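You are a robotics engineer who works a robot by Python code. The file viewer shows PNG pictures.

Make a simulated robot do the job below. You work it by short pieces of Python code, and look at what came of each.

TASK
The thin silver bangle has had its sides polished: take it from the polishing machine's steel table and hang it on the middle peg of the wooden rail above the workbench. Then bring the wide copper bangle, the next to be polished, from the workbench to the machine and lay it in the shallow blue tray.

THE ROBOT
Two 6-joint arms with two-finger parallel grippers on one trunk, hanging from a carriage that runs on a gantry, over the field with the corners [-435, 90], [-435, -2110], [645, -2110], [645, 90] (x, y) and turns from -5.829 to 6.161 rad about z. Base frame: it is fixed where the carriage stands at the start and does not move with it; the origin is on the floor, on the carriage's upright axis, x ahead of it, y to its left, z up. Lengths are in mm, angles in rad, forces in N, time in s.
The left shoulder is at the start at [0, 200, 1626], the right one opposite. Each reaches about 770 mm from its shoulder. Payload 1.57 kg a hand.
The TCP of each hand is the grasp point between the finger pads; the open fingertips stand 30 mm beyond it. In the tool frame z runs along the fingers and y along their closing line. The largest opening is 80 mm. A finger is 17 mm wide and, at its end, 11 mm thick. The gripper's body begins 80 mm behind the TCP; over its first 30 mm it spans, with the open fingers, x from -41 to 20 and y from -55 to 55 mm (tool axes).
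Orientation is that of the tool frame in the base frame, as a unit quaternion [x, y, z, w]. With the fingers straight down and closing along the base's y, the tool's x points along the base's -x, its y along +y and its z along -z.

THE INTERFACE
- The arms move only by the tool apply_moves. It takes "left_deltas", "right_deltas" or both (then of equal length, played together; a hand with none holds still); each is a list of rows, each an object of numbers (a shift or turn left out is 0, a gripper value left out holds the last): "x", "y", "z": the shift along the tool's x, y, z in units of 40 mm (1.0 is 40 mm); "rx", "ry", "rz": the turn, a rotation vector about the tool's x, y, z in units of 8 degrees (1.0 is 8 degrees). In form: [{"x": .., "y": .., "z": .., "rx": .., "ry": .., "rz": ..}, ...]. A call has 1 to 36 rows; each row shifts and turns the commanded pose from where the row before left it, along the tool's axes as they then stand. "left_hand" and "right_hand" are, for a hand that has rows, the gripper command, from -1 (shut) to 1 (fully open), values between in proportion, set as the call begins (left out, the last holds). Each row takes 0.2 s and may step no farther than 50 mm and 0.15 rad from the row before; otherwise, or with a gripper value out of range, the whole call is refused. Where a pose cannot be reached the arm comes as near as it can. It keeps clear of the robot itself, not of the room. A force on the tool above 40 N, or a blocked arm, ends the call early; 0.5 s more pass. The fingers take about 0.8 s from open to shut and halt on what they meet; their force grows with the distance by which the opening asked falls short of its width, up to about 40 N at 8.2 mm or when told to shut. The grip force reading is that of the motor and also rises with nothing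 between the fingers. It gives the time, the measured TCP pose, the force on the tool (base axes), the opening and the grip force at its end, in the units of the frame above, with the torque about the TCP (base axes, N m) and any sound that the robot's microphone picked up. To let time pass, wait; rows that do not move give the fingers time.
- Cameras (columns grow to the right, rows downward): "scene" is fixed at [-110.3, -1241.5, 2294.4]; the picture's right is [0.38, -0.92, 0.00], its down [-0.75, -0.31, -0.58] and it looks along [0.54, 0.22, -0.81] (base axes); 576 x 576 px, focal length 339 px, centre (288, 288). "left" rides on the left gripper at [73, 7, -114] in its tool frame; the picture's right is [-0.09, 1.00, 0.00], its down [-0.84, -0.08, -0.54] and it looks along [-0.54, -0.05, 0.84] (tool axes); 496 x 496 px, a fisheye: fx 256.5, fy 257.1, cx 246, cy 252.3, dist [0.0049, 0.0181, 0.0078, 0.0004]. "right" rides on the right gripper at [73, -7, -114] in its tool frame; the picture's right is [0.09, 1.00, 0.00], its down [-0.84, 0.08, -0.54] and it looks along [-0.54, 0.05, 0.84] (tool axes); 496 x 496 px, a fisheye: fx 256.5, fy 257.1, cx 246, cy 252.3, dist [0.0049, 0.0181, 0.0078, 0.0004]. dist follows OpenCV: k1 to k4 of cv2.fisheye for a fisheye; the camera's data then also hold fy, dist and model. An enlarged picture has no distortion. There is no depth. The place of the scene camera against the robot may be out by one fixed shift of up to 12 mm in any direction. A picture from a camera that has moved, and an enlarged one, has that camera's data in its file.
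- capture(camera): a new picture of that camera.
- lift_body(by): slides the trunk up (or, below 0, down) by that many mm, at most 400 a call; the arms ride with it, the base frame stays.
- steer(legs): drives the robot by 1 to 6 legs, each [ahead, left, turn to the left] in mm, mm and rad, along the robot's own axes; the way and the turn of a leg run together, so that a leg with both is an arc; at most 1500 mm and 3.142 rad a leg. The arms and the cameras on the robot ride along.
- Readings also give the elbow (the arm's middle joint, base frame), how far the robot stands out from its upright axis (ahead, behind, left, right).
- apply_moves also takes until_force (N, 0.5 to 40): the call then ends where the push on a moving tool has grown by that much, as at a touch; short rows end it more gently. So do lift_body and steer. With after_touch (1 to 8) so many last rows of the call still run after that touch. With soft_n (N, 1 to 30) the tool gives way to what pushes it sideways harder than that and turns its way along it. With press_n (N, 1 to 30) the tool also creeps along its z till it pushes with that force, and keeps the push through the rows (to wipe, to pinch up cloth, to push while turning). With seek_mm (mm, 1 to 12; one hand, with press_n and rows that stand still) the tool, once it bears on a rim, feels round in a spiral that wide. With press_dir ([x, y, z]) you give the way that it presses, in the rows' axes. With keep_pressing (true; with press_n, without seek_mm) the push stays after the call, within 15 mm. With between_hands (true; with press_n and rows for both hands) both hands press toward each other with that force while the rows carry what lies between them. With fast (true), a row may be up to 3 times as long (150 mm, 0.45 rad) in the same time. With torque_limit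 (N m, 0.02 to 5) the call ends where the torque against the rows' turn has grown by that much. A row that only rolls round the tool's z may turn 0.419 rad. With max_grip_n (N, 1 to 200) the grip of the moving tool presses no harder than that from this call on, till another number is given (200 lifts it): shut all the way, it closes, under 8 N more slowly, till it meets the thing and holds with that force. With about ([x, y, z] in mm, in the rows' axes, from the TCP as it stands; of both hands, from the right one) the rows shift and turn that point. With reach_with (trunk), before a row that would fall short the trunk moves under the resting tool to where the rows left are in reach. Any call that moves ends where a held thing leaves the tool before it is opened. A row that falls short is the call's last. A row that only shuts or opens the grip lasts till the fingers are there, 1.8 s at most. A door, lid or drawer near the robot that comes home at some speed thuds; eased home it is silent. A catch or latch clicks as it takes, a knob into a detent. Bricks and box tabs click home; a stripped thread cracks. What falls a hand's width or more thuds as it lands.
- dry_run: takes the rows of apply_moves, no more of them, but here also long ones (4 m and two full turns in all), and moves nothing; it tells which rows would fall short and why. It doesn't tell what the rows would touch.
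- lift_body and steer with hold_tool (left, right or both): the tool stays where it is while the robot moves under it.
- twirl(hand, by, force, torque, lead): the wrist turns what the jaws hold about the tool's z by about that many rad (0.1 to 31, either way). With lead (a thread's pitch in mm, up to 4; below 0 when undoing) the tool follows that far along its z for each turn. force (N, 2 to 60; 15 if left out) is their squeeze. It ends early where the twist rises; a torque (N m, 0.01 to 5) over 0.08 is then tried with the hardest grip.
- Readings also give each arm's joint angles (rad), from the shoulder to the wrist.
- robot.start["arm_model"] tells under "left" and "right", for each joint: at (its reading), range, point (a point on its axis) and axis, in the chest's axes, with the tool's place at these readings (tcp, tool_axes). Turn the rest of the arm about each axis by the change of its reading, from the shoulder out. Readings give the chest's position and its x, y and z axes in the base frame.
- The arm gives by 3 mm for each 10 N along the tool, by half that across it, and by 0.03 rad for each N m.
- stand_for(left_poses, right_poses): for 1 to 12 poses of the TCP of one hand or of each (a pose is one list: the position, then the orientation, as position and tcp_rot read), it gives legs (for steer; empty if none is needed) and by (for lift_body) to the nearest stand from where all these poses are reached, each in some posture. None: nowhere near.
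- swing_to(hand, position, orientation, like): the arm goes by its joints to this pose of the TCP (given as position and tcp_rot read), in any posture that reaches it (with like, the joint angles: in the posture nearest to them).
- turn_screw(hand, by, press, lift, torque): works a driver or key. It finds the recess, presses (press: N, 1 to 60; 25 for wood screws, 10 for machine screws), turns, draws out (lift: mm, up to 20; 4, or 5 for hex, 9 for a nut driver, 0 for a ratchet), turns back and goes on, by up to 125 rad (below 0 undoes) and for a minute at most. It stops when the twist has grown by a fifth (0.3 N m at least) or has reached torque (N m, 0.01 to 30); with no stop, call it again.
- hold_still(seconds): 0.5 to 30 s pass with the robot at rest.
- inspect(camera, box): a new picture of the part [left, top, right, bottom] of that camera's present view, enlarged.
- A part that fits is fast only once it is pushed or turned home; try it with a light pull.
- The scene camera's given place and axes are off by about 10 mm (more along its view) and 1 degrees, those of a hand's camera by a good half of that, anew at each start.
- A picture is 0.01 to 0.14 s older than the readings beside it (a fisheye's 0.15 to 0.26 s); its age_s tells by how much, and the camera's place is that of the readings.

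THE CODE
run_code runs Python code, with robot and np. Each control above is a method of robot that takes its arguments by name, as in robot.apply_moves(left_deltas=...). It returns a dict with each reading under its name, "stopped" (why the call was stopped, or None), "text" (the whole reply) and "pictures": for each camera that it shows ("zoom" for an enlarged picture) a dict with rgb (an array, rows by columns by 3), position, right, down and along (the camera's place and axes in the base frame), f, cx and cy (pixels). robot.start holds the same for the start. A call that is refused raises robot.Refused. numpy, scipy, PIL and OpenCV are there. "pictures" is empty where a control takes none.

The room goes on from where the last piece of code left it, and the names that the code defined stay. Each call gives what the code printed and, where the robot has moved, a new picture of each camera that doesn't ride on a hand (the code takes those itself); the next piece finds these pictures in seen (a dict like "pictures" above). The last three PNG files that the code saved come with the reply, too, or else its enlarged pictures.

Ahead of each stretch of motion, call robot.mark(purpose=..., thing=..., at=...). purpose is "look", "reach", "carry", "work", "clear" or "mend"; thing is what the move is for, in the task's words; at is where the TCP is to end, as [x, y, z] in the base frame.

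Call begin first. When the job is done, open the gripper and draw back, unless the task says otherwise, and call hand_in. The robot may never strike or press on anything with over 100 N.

Request:
begin()

```text
The code runs in /workdir/runs/start0.
time_s: 0.0
left_position: [359.4, 169.8, 999.4]
left_tcp_rot: [0.0, 1.0, 0.0, -0.001]
left_wrist_force: [0.6, 0.6, -0.1]
left_moment: [0.01, -0.01, -0.03]
left_opening: 80.0
left_finger_force: 0.1
left_joint angles: [-0.084, 0.557, 0.0, 0.403, 0.0, -0.96, 0.084]
left_elbow: [188.5, 186.5, 1385.7]
right_position: [326.9, -77.3, 989.4]
right_tcp_rot: [-0.001, 1.0, 0.0, 0.0]
right_wrist_force: [-0.1, 0.4, 0.4]
right_moment: [-0.02, -0.01, 0.06]
right_opening: 79.8
right_finger_force: 0.1
right_joint angles: [-0.356, 0.504, 0.0, 0.456, 0.0, -0.96, 0.356]
right_elbow: [165.0, -138.0, 1375.0]
trunk travel left (down, up): [-626.0, 10.0]
robot x, y, heading: [0.8, 0.7, 0.002]
stands out: [401.0, 94.0, 268.0, 281.0]
chest position: [0.2, 0.8, 1626.9]
chest axes: [[1.0, 0.0, 0.0], [0.0, 1.0, 0.0], [0.0, 0.0, 1.0]]
at 0 s; pictures: scene
```

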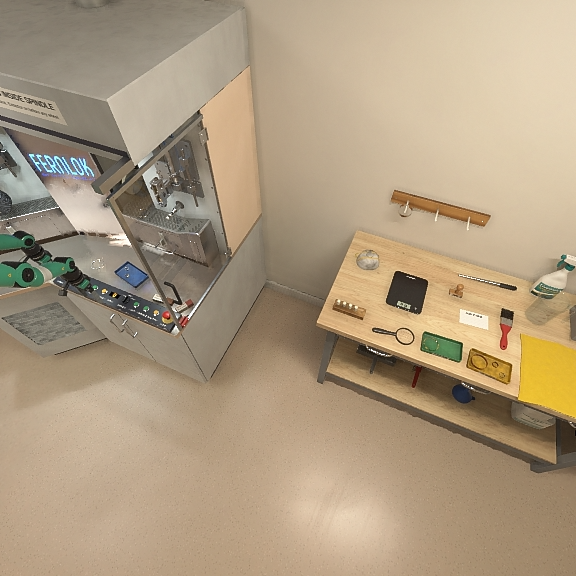

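```python
from PIL import Image
import json
def save(p,name,scale=1):
    im=Image.fromarray(np.asarray(p['rgb']).astype('uint8'))
    if scale!=1: im=im.resize((int(im.width*scale),int(im.height*scale)),Image.LANCZOS)
    im.save(name)
def meta(p): return {k:v for k,v in p.items() if k!='rgb'}
print(robot.start.keys())
print(robot.start['arm_model'])
L0=robot.capture(camera='left')['pictures']; print(L0.keys())
L0=L0['left']; R0=robot.capture(camera='right')['pictures']['right']
print(meta(L0),meta(R0))
save(L0,'L0.png',2);save(R0,'R0.png',2)
z=robot.inspect(camera='scene',box=[40,200,200,360])['pictures']['zoom'];print(meta(z),z['rgb'].shape)
Zm=z
save(z,'z0.png')
```

```text
dict_keys(['stopped', 'text', 'time_s', 'left_position', 'left_tcp_rot', 'left_wrist_force', 'left_moment', 'left_opening', 'left_finger_force', 'left_joint angles', 'left_elbow', 'right_position', 'right_tcp_rot', 'right_wrist_force', 'right_moment', 'right_opening', 'right_finger_force', 'right_joint angles', 'right_elbow', 'trunk travel left (down, up)', 'robot x, y, heading', 'stands out', 'chest position', 'chest axes', 'pictures', 'arm_model'])
{'left': {'at': [-0.08395, 0.55606, 0.0, 0.403, 0.0, -0.95993, 0.08395], 'range': [[-1.8675, 1.8675], [-1.15192, 2.16421], [0.0, 0.0], [0.03491, 2.56563], [-2.86234, 2.86234], [-0.95993, 2.00713], [-3.00197, 3.00197]], 'point': [[0.0, 199.6, 95.2], [0.0, 199.6, 0.0], [47.8, 195.5, -77.2], [187.6, 183.8, -239.6], [229.8, 180.2, -310.2], [360.2, 169.3, -402.0], [360.2, 169.3, -472.0]], 'axis': [[0.0, 0.0, 1.0], [-0.0838, -0.9965, 0.0], [0.0, 0.0, 0.0], [-0.0838, -0.9965, 0.0], [-0.8157, 0.0686, 0.5744], [-0.0839, -0.9965, 0.0], [0.001, -0.0001, 1.0]], 'slides': [False, False, False, False, False, False, False], 'tcp': [360.0, 169.3, -627.0], 'tool_axes':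 [[-1.0, 0.0, 0.001], [0.0, 1.0, 0.0001], [-0.001, 0.0001, -1.0]]}, 'right': {'at': [-0.35657, 0.50423, 0.0, 0.45588, 0.0, -0.95993, 0.35657], 'range': [[-1.8675, 1.8675], [-1.15192, 2.16421], [0.0, 0.0], [0.03491, 2.56563], [-2.86234, 2.86234], [-0.95993, 2.00713], [-3.00197, 3.00197]], 'point': [[0.0, -199.6, 95.2], [0.0, -199.6, 0.0], [41.1, -184.2, -79.5], [164.5, -138.3, -249.1], [204.3, -123.4, -319.6], [327.1, -77.7, -411.2], [327.1, -77.7, -481.2]], 'axis': [[0.0, 0.0, -1.0], [0.3491, -0.9371, 0.0], [0.0, 0.0, 0.0], [0.3491, -0.9371, 0.0], [0.7677, 0.286, -0.5734], [0.3492, -0.9371, 0.0], [0.0001, 0.0, -1.0]], 'slides': [False, False, False, False, False, False, False], 'tcp': [327.1, -77.7, -636.2], 'tool_axes': [[-1.0, -0.0001, -0.0001], [-0.0001, 1.0, 0.0], [0.0001, 0.0, -1.0]]}}
dict_keys(['left'])
{'position': array([ 287.5,  176.1, 1112.9]), 'right': array([9.110e-02, 9.958e-01, 3.000e-04]), 'down': array([ 0.8378, -0.0768,  0.5406]), 'along': array([ 0.5384, -0.049 , -0.8413]), 'f': 256.5, 'cx': 246.0, 'cy': 252.3, 'fy': 257.1, 'dist': array([0.0049, 0.0181, 0.0078, 0.0004]), 'model': 'fisheye', 'age_s': 0.176} {'position': array([ 254.8,  -83.6, 1104.1]), 'right': array([-9.430e-02,  9.955e-01,  1.000e-04]), 'down': array([0.8359, 0.0791, 0.5431]), 'along': array([ 0.5407,  0.0513, -0.8396]), 'f': 256.5, 'cx': 246.0, 'cy': 252.3, 'fy': 257.1, 'dist': array([0.0049, 0.0181, 0.0078, 0.0004]), 'model': 'fisheye', 'age_s': 0.229}
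{'position': array([ -110.3, -1241.5,  2294.4]), 'right': array([ 0.3802, -0.9249,  0.    ]), 'down': array([-0.7513, -0.3088, -0.5832]), 'along': array([ 0.5394,  0.2217, -0.8123]), 'f': 1220.6, 'cx': 892.8, 'cy': 316.8, 'age_s': 0.052} (576, 576, 3)
at 0 s; pictures: L0.png, R0.png, z0.png
```

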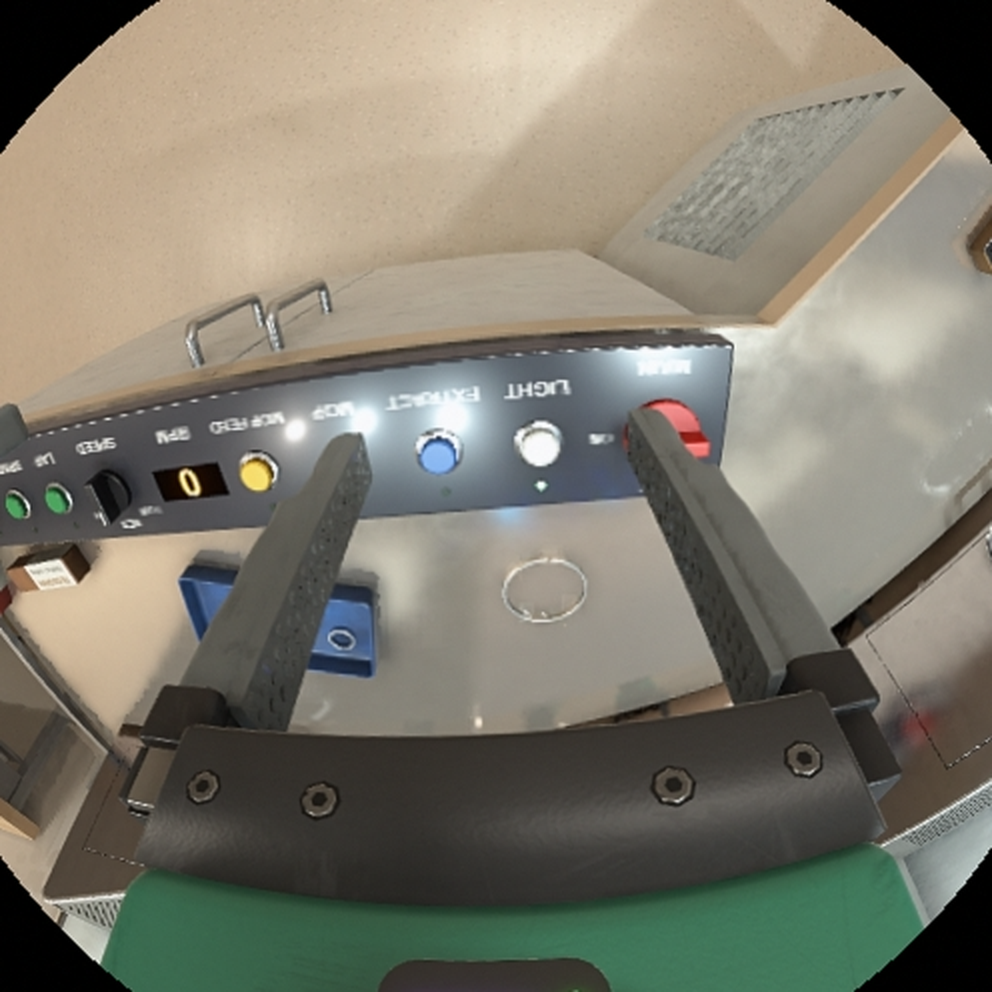

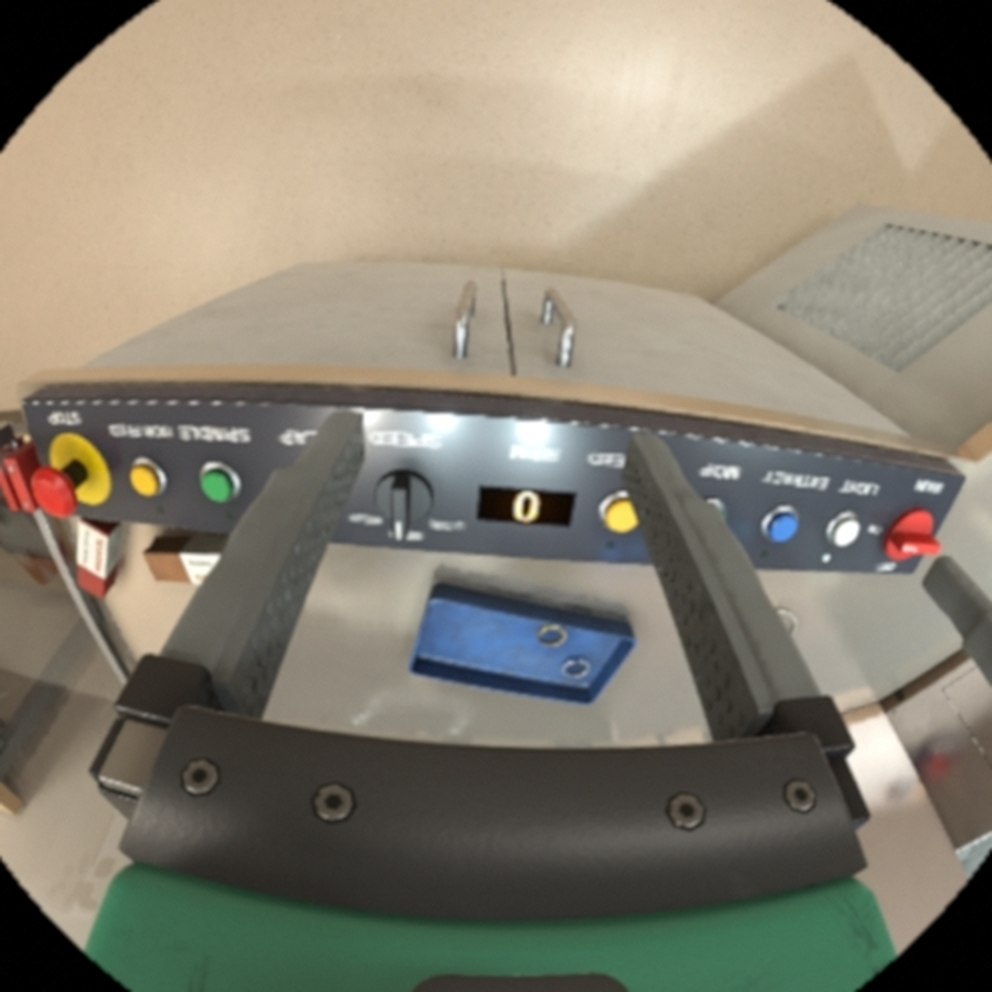

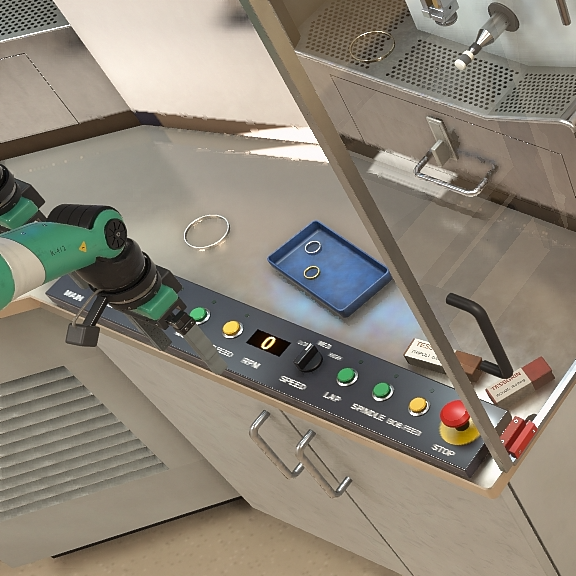

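```python
def insp(cam,box,name=None,scale=1):
    z=robot.inspect(camera=cam,box=box)['pictures']['zoom']
    if name: save(z,name,scale)
    return z
Zr=insp('scene',[380,160,500,280],'z1.png',1.6)
Zb=insp('scene',[310,230,450,370],'z2.png',1.6)
Zc=insp('scene',[410,290,530,410],'z3.png',1.6)
```

```text
at 0 s; pictures: z1.png, z2.png, z3.png
```

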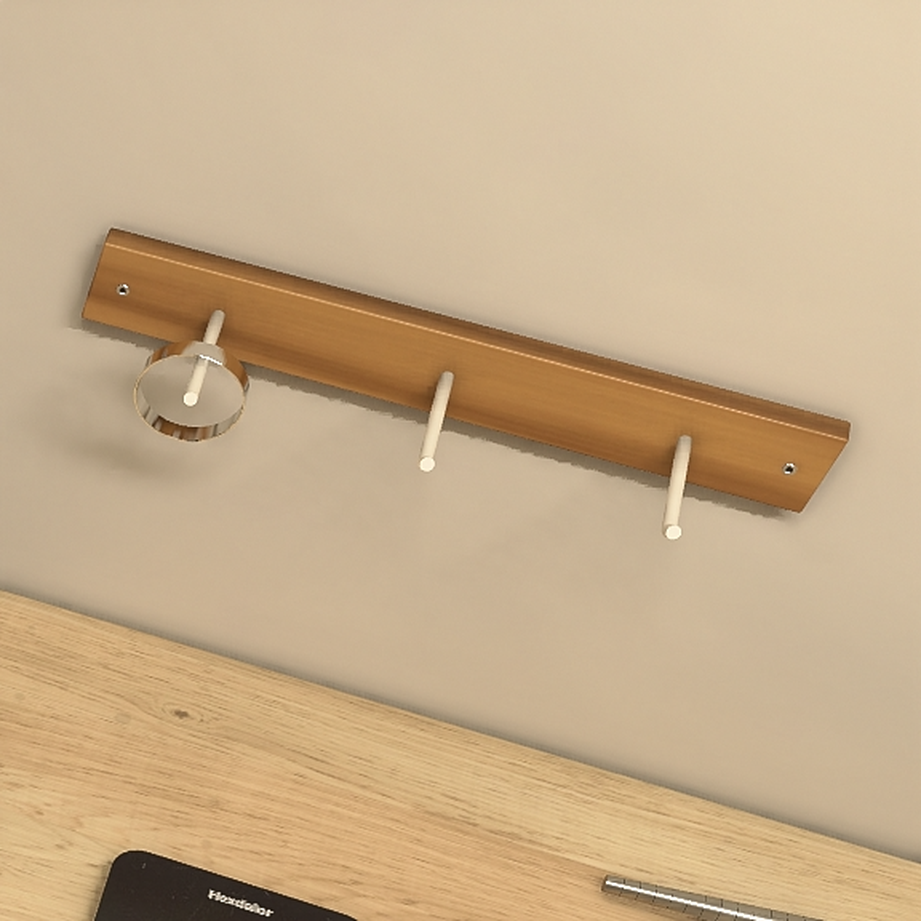

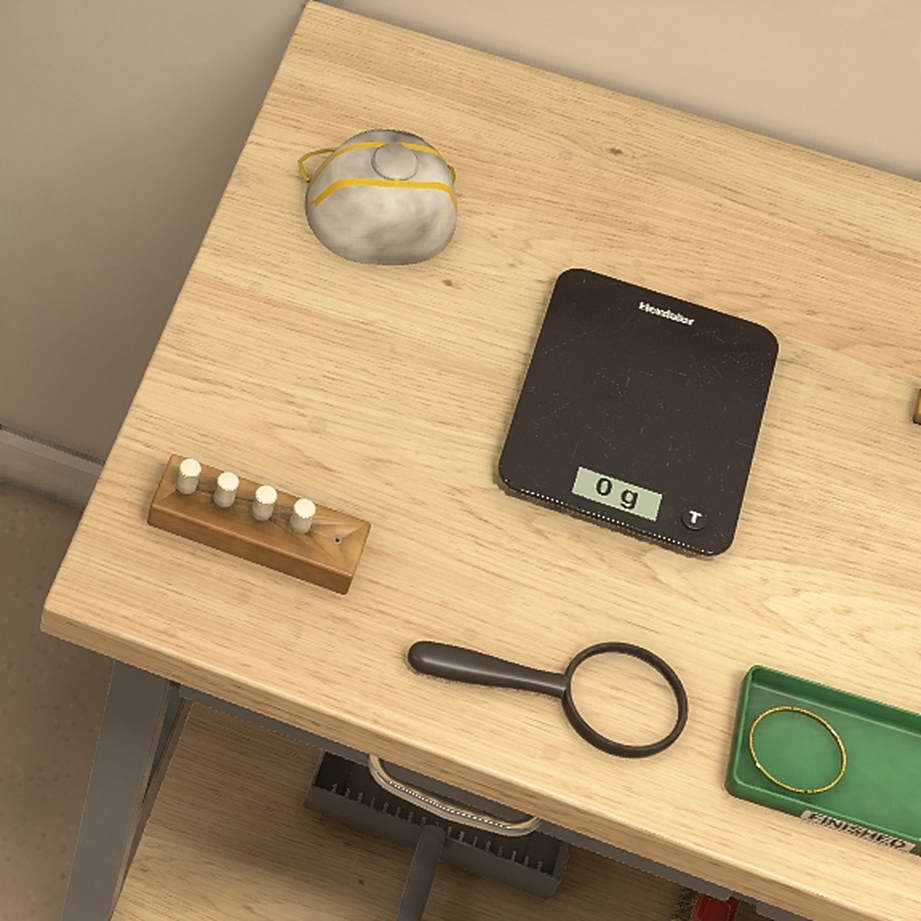

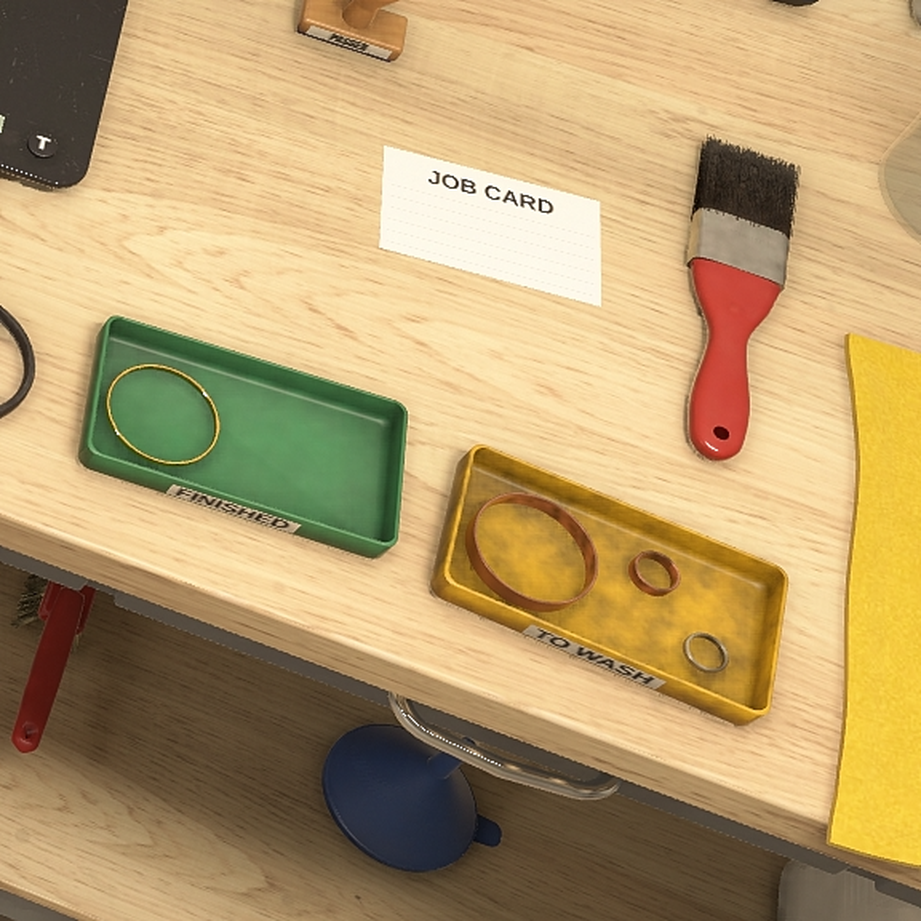

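```python
Zd=insp('scene',[426,240,576,390],'z1.png',1.6)
Ze=insp('scene',[0,80,260,340],'z2.png',1.6)
Zs=insp('scene',[77,244,117,284],'z3.png',1.6)
```

```text
at 0 s; pictures: z1.png, z2.png, z3.png
```

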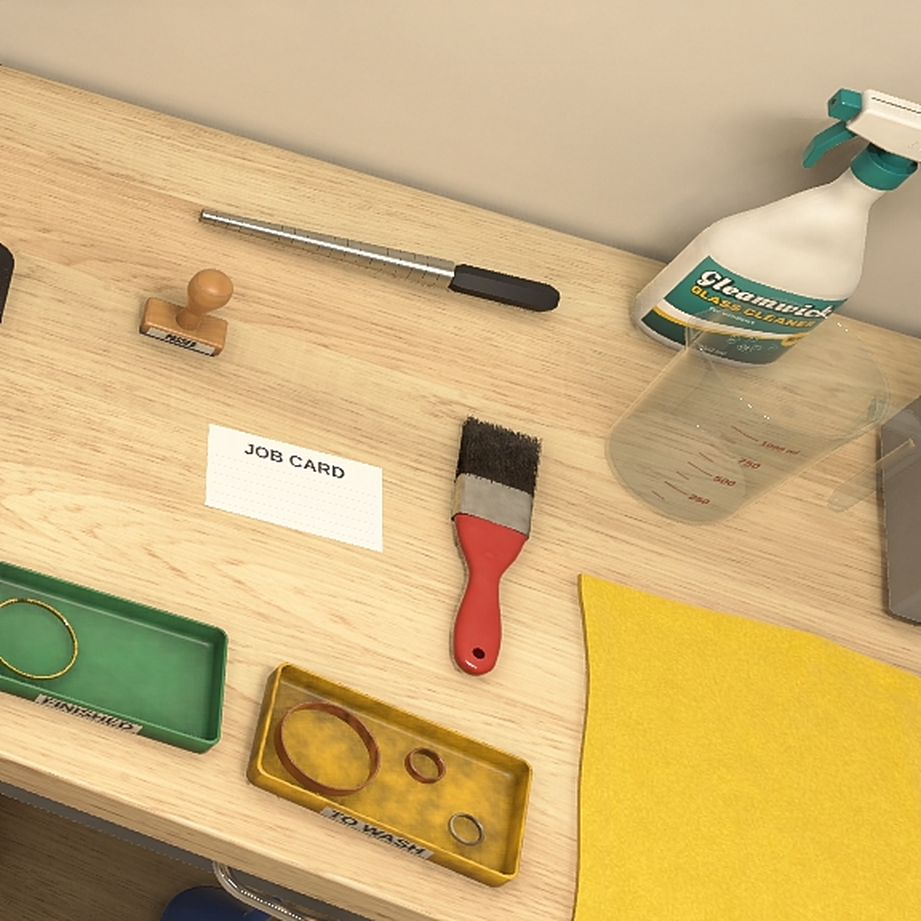

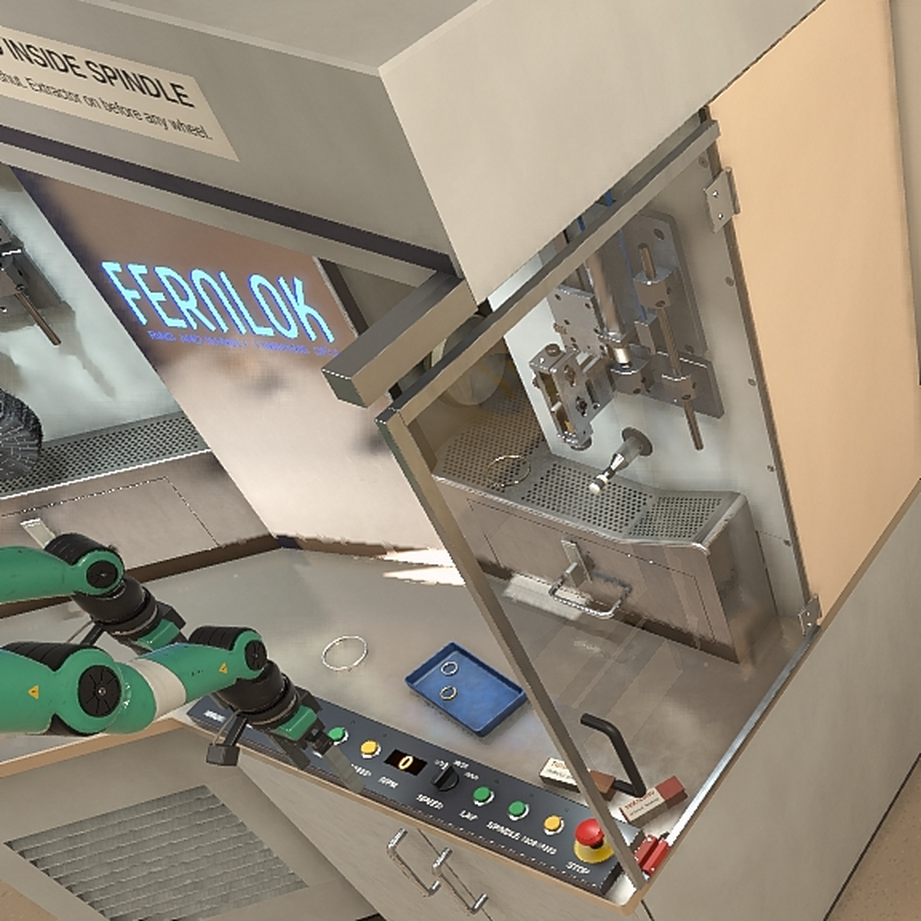

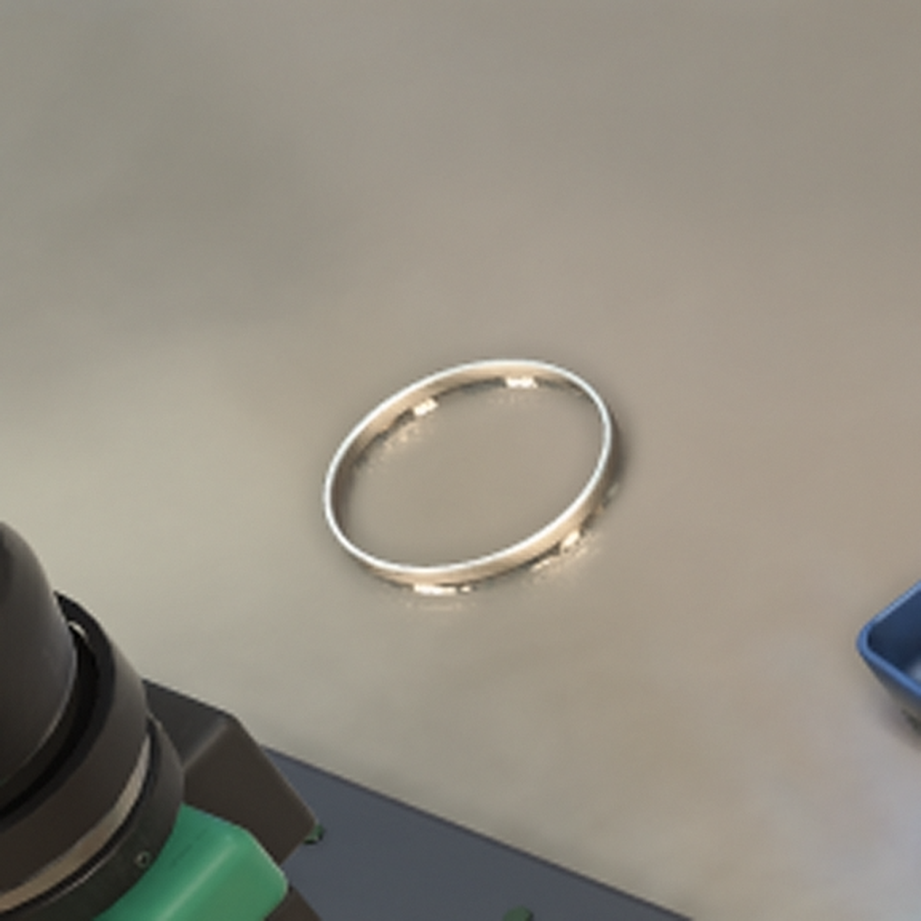

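```python
ZL1=insp('left',[232,255,312,335],'z1.png',1.8);print(meta(ZL1),ZL1['rgb'].shape)
ZR1=insp('right',[196,256,326,386],'z2.png',1.8);print(meta(ZR1))
Zt=insp('scene',[106,250,156,300],'z3.png',1.6);print(meta(Zt))
```

```text
{'position': array([ 287.5,  176.1, 1112.9]), 'right': array([9.110e-02, 9.958e-01, 3.000e-04]), 'down': array([ 0.8378, -0.0768,  0.5406]), 'along': array([ 0.5384, -0.049 , -0.8413]), 'f': 1502.5, 'cx': 85.6, 'cy': -15.9, 'age_s': 0.176} (496, 496, 3)
{'position': array([ 254.8,  -83.6, 1104.1]), 'right': array([-9.430e-02,  9.955e-01,  1.000e-04]), 'down': array([0.8359, 0.0791, 0.5431]), 'along': array([ 0.5407,  0.0513, -0.8396]), 'f': 859.8, 'cx': 188.7, 'cy': -12.6, 'age_s': 0.229}
{'position': array([ -110.3, -1241.5,  2294.4]), 'right': array([ 0.3802, -0.9249,  0.    ]), 'down': array([-0.7513, -0.3088, -0.5832]), 'along': array([ 0.5394,  0.2217, -0.8123]), 'f': 3905.8, 'cx': 2096.6, 'cy': 437.8, 'age_s': 0.052}
at 0 s; pictures: z1.png, z2.png, z3.png
```

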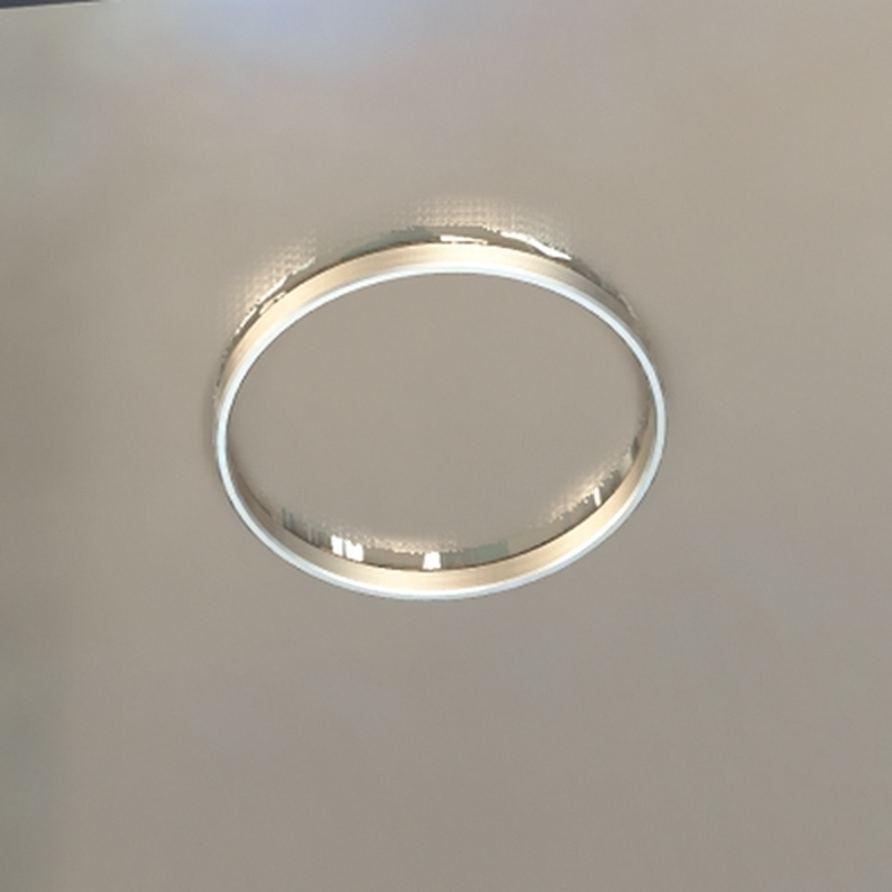

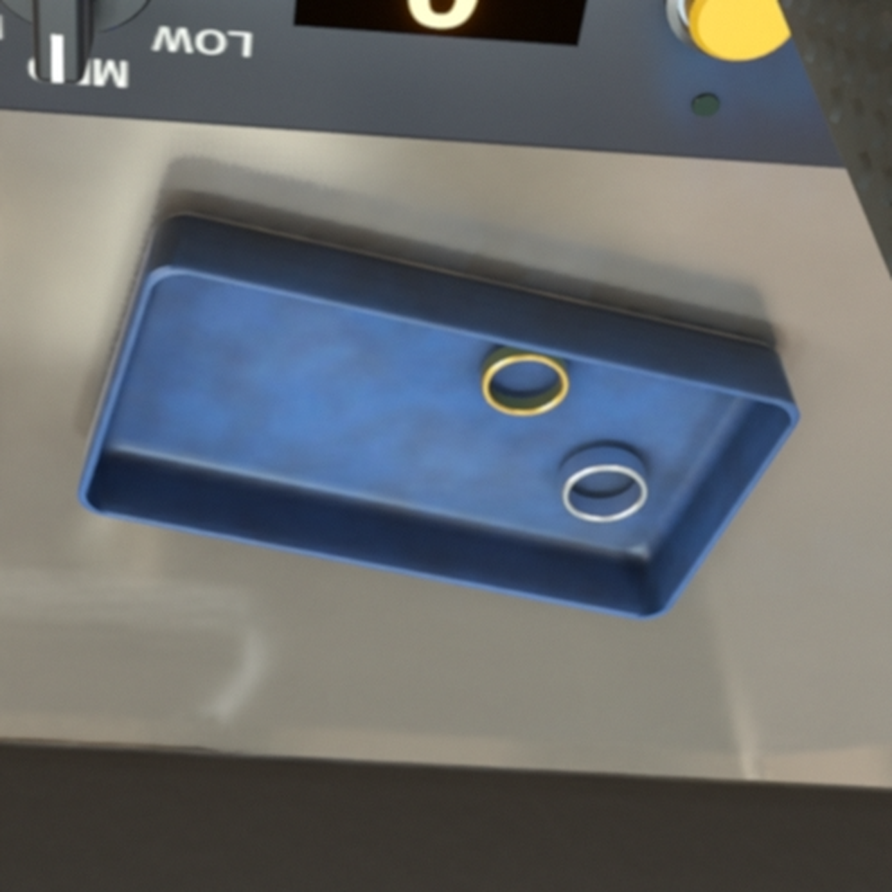

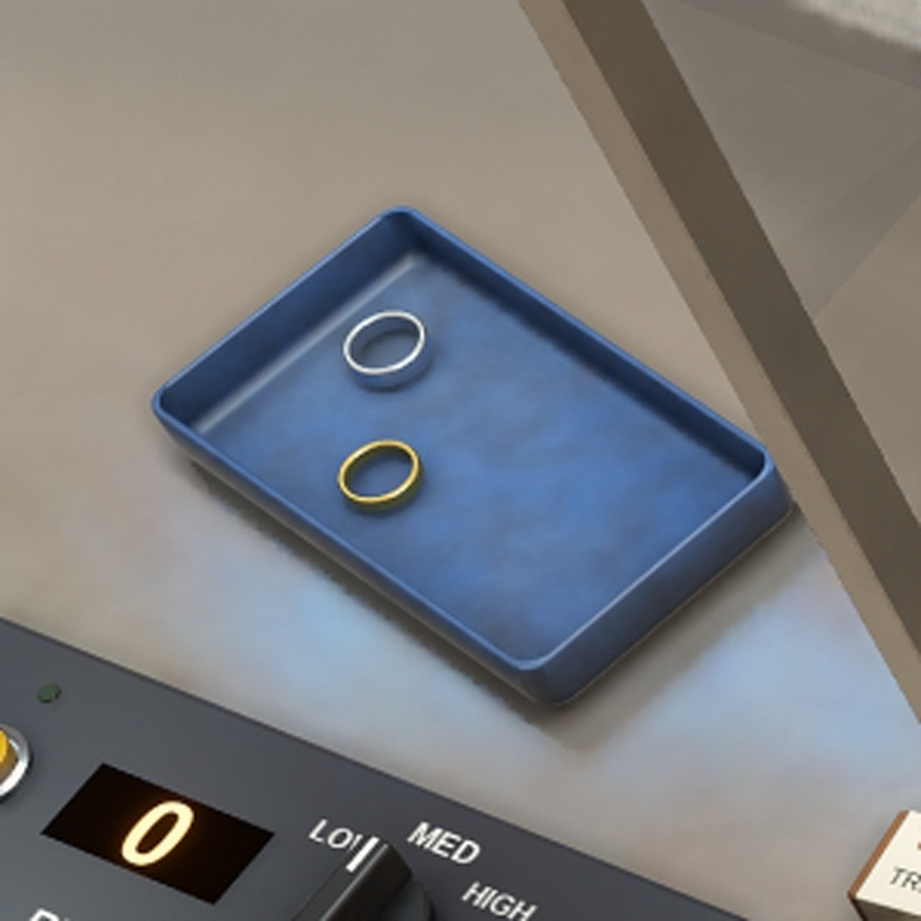

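```python
import cv2
from scipy.spatial.transform import Rotation as Rot
from scipy.optimize import least_squares
def ray(p,u,v,s=1):
    u=u/s; v=v/s
    if p.get('model')=='fisheye':
        K=np.array([[p['f'],0,p['cx']],[0,p['fy'],p['cy']],[0,0,1]])
        xd=(u-p['cx'])/p['f']; yd=(v-p['cy'])/p['fy']; td=np.hypot(xd,yd); k=p['dist']; t=td
        for _ in range(30):
            t=td/(1+k[0]*t**2+k[1]*t**4+k[2]*t**6+k[3]*t**8)
        d=np.array([np.sin(t)*xd/td,np.sin(t)*yd/td,np.cos(t)])
    else:
        d=np.array([(u-p['cx'])/p['f'],(v-p['cy'])/p['f'],1])
    w=d[0]*np.array(p['right'])+d[1]*np.array(p['down'])+d[2]*np.array(p['along'])
    return np.array(p['position'],float),w/np.linalg.norm(w)
def proj(p,X,s=1):
    d=np.atleast_2d(X)-p['position']
    x,y,z=d@p['right'],d@p['down'],d@p['along']
    if p.get('model')=='fisheye':
        r=np.hypot(x,y);t=np.arctan2(r,z);k=p['dist'];td=t*(1+k[0]*t**2+k[1]*t**4+k[2]*t**6+k[3]*t**8)
        o=np.c_[p['cx']+p['f']*td*x/r,p['cy']+p['fy']*td*y/r]
    else: o=np.c_[p['cx']+p['f']*x/z,p['cy']+p['f']*y/z]
    return (o*s).squeeze()
def onz(r,z): o,d=r; return o+d*(z-o[2])/d[2]
def onx(r,x): o,d=r; return o+d*(x-o[0])/d[0]
def tri(*rs):
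    A=np.zeros((3,3));b=np.zeros(3)
    for o,d in rs:
        M=np.eye(3)-np.outer(d,d);A+=M;b+=M@o
    X=np.linalg.solve(A,b)
    return X.round(1),[round(float(np.linalg.norm(np.cross(X-o,d))),1) for o,d in rs]
np.set_printoptions(suppress=True,precision=3,linewidth=150)
print('bangle',tri(ray(ZL1,441,433,1.8),ray(Zs,467,467,1.6)))
print('silver ring',tri(ray(ZR1,605,493,1.8),ray(Zt,385,343,1.6)))
print('gold ring',tri(ray(ZR1,525,384,1.8),ray(Zt,379,472,1.6)))
ZL2=insp('left',[80,200,220,340],'z1.png',1.8)
ZR2=insp('right',[340,220,480,360],'z2.png',1.8)
ZL3=insp('left',[190,160,380,350],'z3.png',1.8)
```

```text
bangle (array([592.2, 201.6, 814.4]), [22.7, 22.7])
silver ring (array([650.4,  45.8, 795.9]), [15.6, 15.6])
gold ring (array([604.5,  12.5, 798.9]), [17.4, 17.4])
at 0 s; pictures: z1.png, z2.png, z3.png
```

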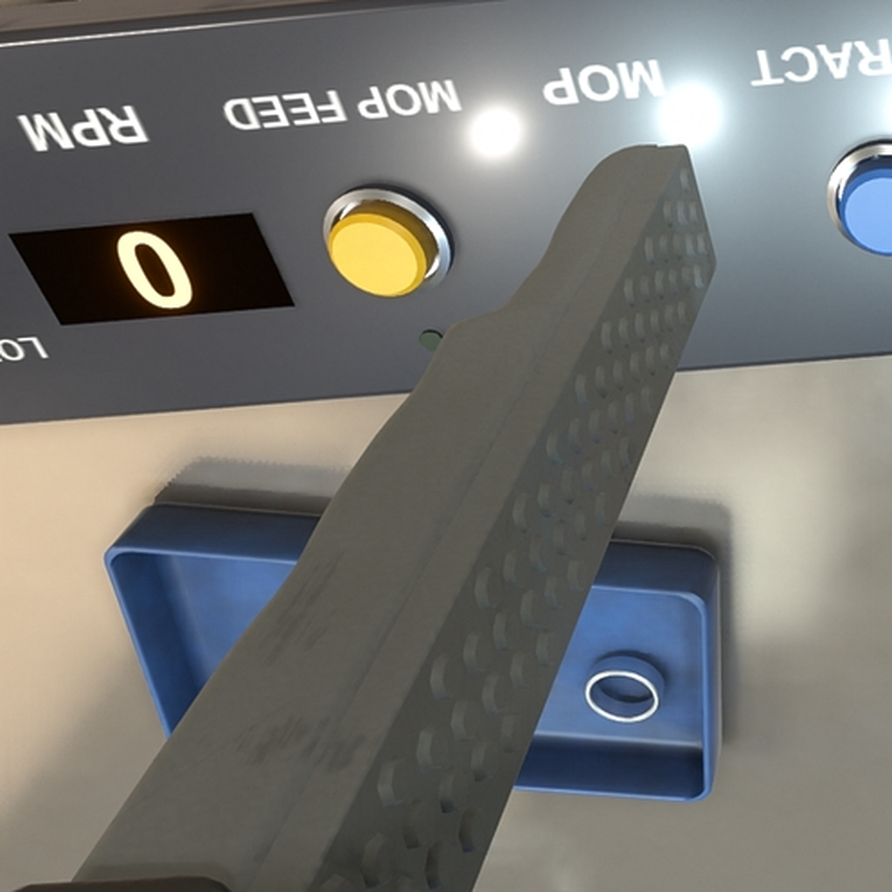

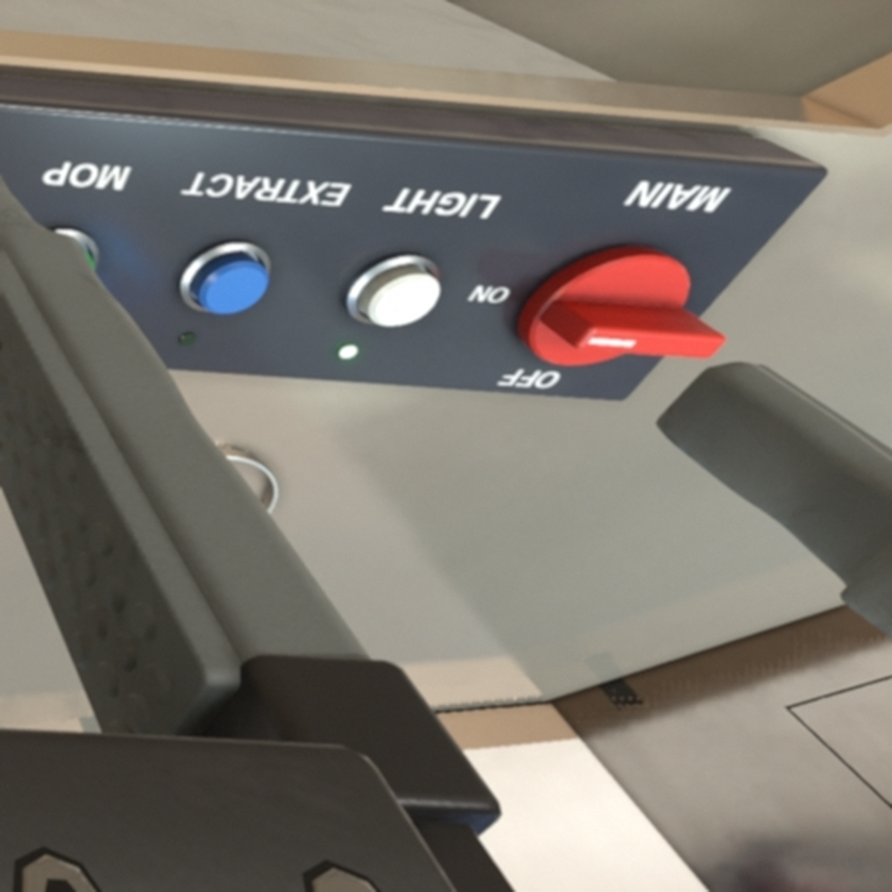

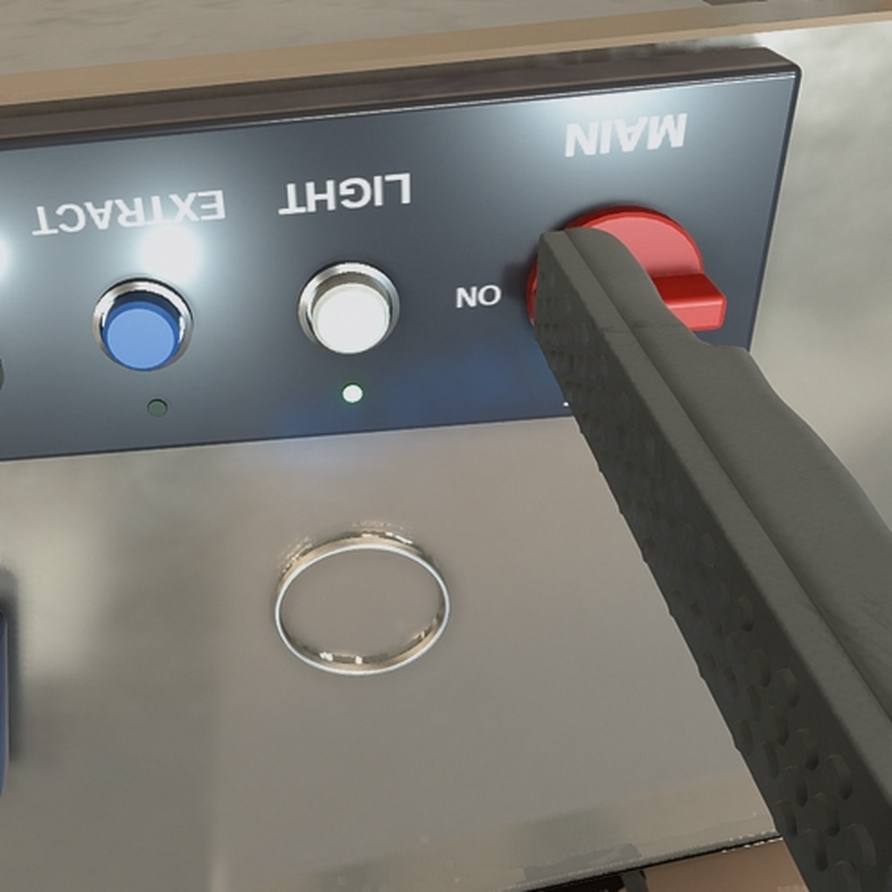

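```python
print('silver ring',tri(ray(ZR1,605,493,1.8),ray(ZL2,622,696,1.8)))
print('lamp yellow',tri(ray(ZR1,706,104,1.8),ray(ZL2,431,341,1.8)))
print('disp c1',tri(ray(ZR1,578,45,1.8),ray(ZL2,295,306,1.8)))
print('disp c2',tri(ray(ZR1,294,24,1.8),ray(ZL2,62,325,1.8)))
print('lamp light',tri(ray(ZR2,348,352,1.8),ray(ZL3,352,393,1.8)))
print('lamp extr',tri(ray(ZR2,187,339,1.8),ray(ZL3,157,408,1.8)))
print('panel corner',tri(ray(ZR2,826,172,1.8),ray(ZL3,799,70,1.8)))
print('tray far left',tri(ray(ZR1,657,615,1.8),ray(ZL2,707,797,1.8)))
print('tray near left',tri(ray(ZR1,796,408,1.8),ray(ZL2,703,598,1.8)))
print('tray near right',tri(ray(ZR1,157,271,1.8),ray(ZL2,109,552,1.8)))
ZR4=insp('right',[150,120,330,300],'z1.png',1.8)
ZL4=insp('left',[0,120,190,310],'z2.png',1.8)
Zs4=insp('scene',[85,280,150,345],'z3.png',1.6)
```

```text
silver ring (array([593. ,  20.8, 827.7]), [0.8, 0.8])
lamp yellow (array([449.8,  13.5, 841. ]), [0.7, 0.7])
disp c1 (array([437.3, -16.4, 840.6]), [0.6, 0.6])
disp c2 (array([437.6, -75.9, 840.4]), [0.5, 0.5])
lamp light (array([447.8, 191.7, 843.6]), [0.8, 0.8])
lamp extr (array([448.8, 132.8, 841.7]), [0.8, 0.8])
panel corner (array([363.7, 307.2, 842.6]), [1.5, 1.5])
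tray far left (array([631.2,  41.4, 837.4]), [0.9, 0.9])
tray near left (array([545.7,  59.2, 836.4]), [0.7, 0.7])
tray near right (array([ 512.7, -102.2,  837.3]), [0.5, 0.5])
at 0 s; pictures: z1.png, z2.png, z3.png
```

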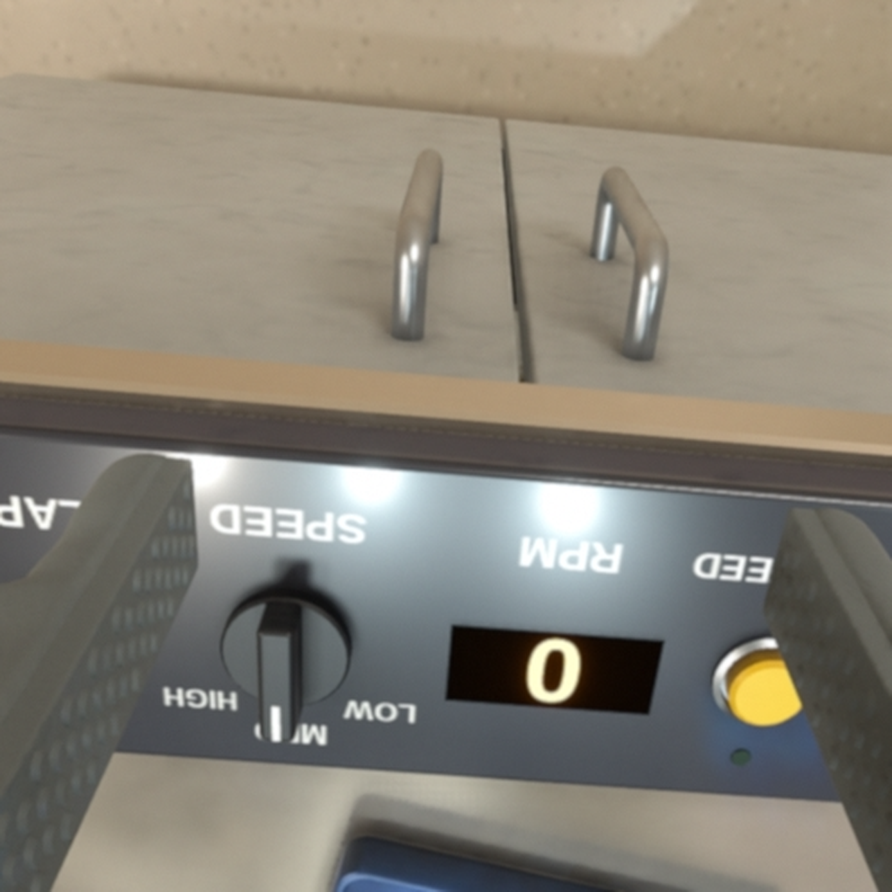

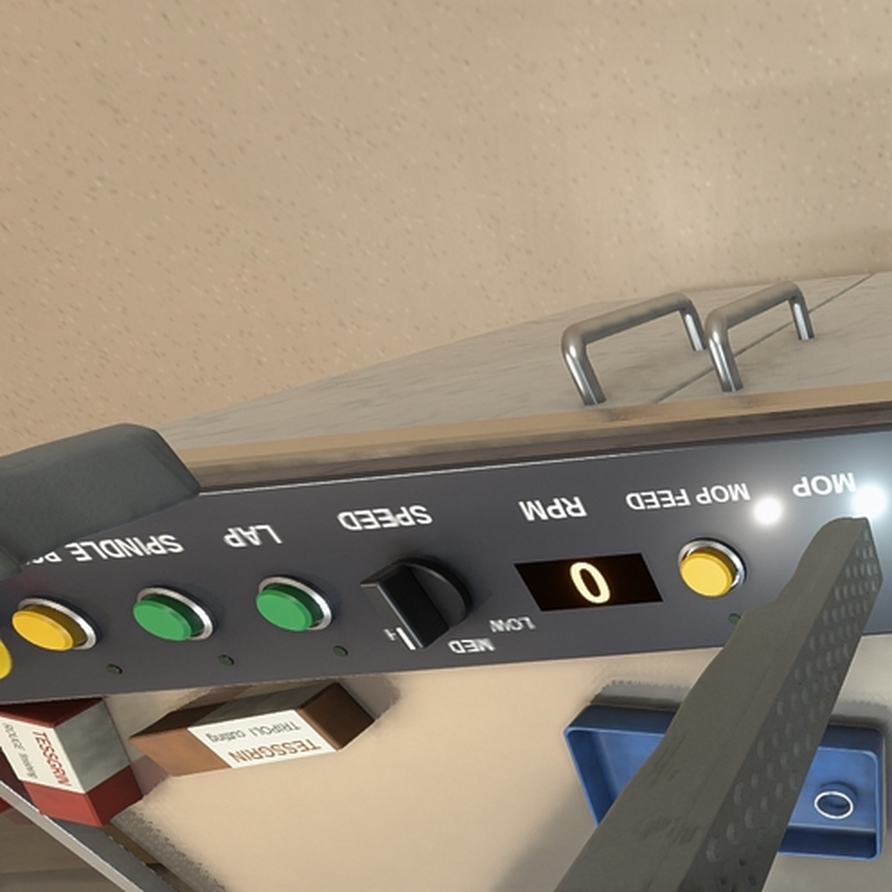

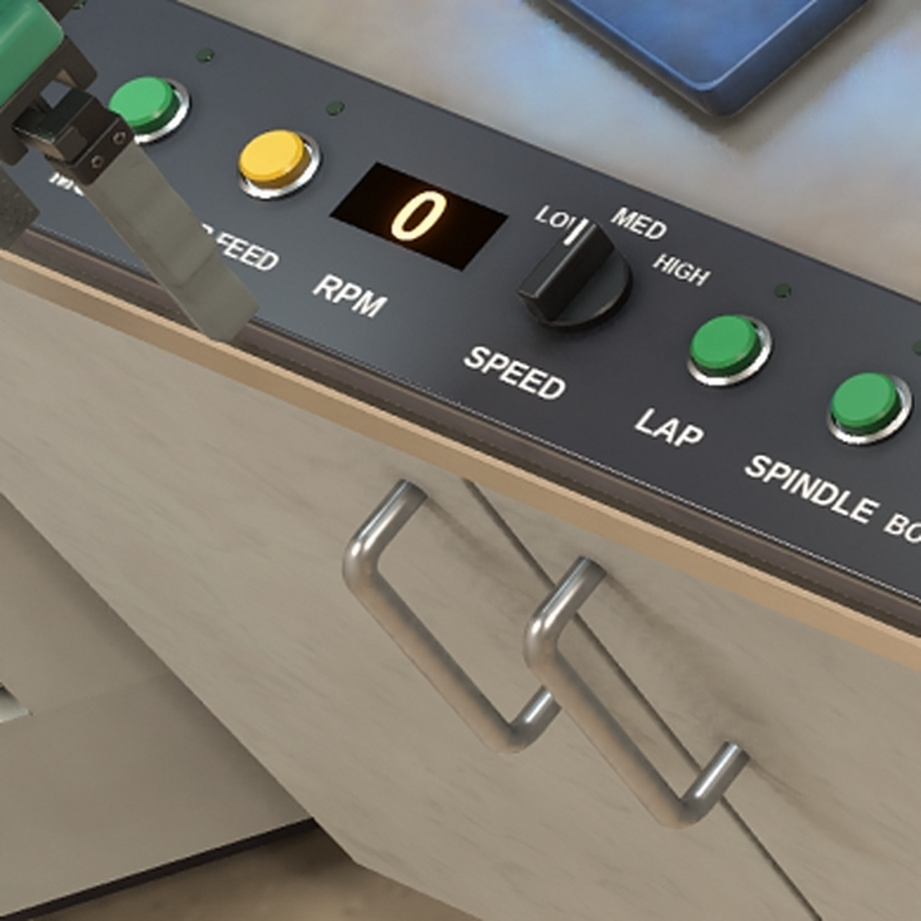

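```python
FL1=insp('left',[150,195,210,255]);FL2=insp('left',[295,185,355,245]);FR1=insp('right',[150,190,210,250]);FR2=insp('right',[295,200,355,260])
def mosaic(ps,name,cols=2,scale=1):
    ims=[np.asarray(p['rgb']) for p in ps]
    while len(ims)%cols: ims.append(np.zeros_like(ims[0]))
    a=np.vstack([np.hstack(ims[i:i+cols]) for i in range(0,len(ims),cols)])
    save({'rgb':a},name,scale)
def T(r,h): return np.array(r[h+'_position'],float),Rot.from_quat(r[h+'_tcp_rot']).as_matrix()
st=robot.start
def draw(p,X,col=(255,0,0),r=2):
    q=dict(p);a=np.ascontiguousarray(np.array(p['rgb']).astype('uint8'))
    for u,v in np.atleast_2d(proj(p,np.array(X))): cv2.circle(a,(int(round(u)),int(round(v))),r,col,-1)
    q['rgb']=a;return q
out=[]
for p,h in((FL1,'left'),(FL2,'left'),(FR1,'right'),(FR2,'right')):
    t,R=T(st,h);X=[t+R@[x,y,30] for x in(-8.5,8.5) for y in(-40,40)]
    out.append(draw(p,X))
mosaic(out,'z1.png')
Zh=insp('scene',[20,235,110,325],'z2.png',1.7)
X=[]
for h in('left','right'):
    t,R=T(st,h);X+=[t+R@[x,y,30] for x in(-8.5,8.5) for y in(-40,40)]
save(draw(Zh,X),'z2.png',1.7)
```

```text
at 0 s; pictures: z1.png, z2.png
```

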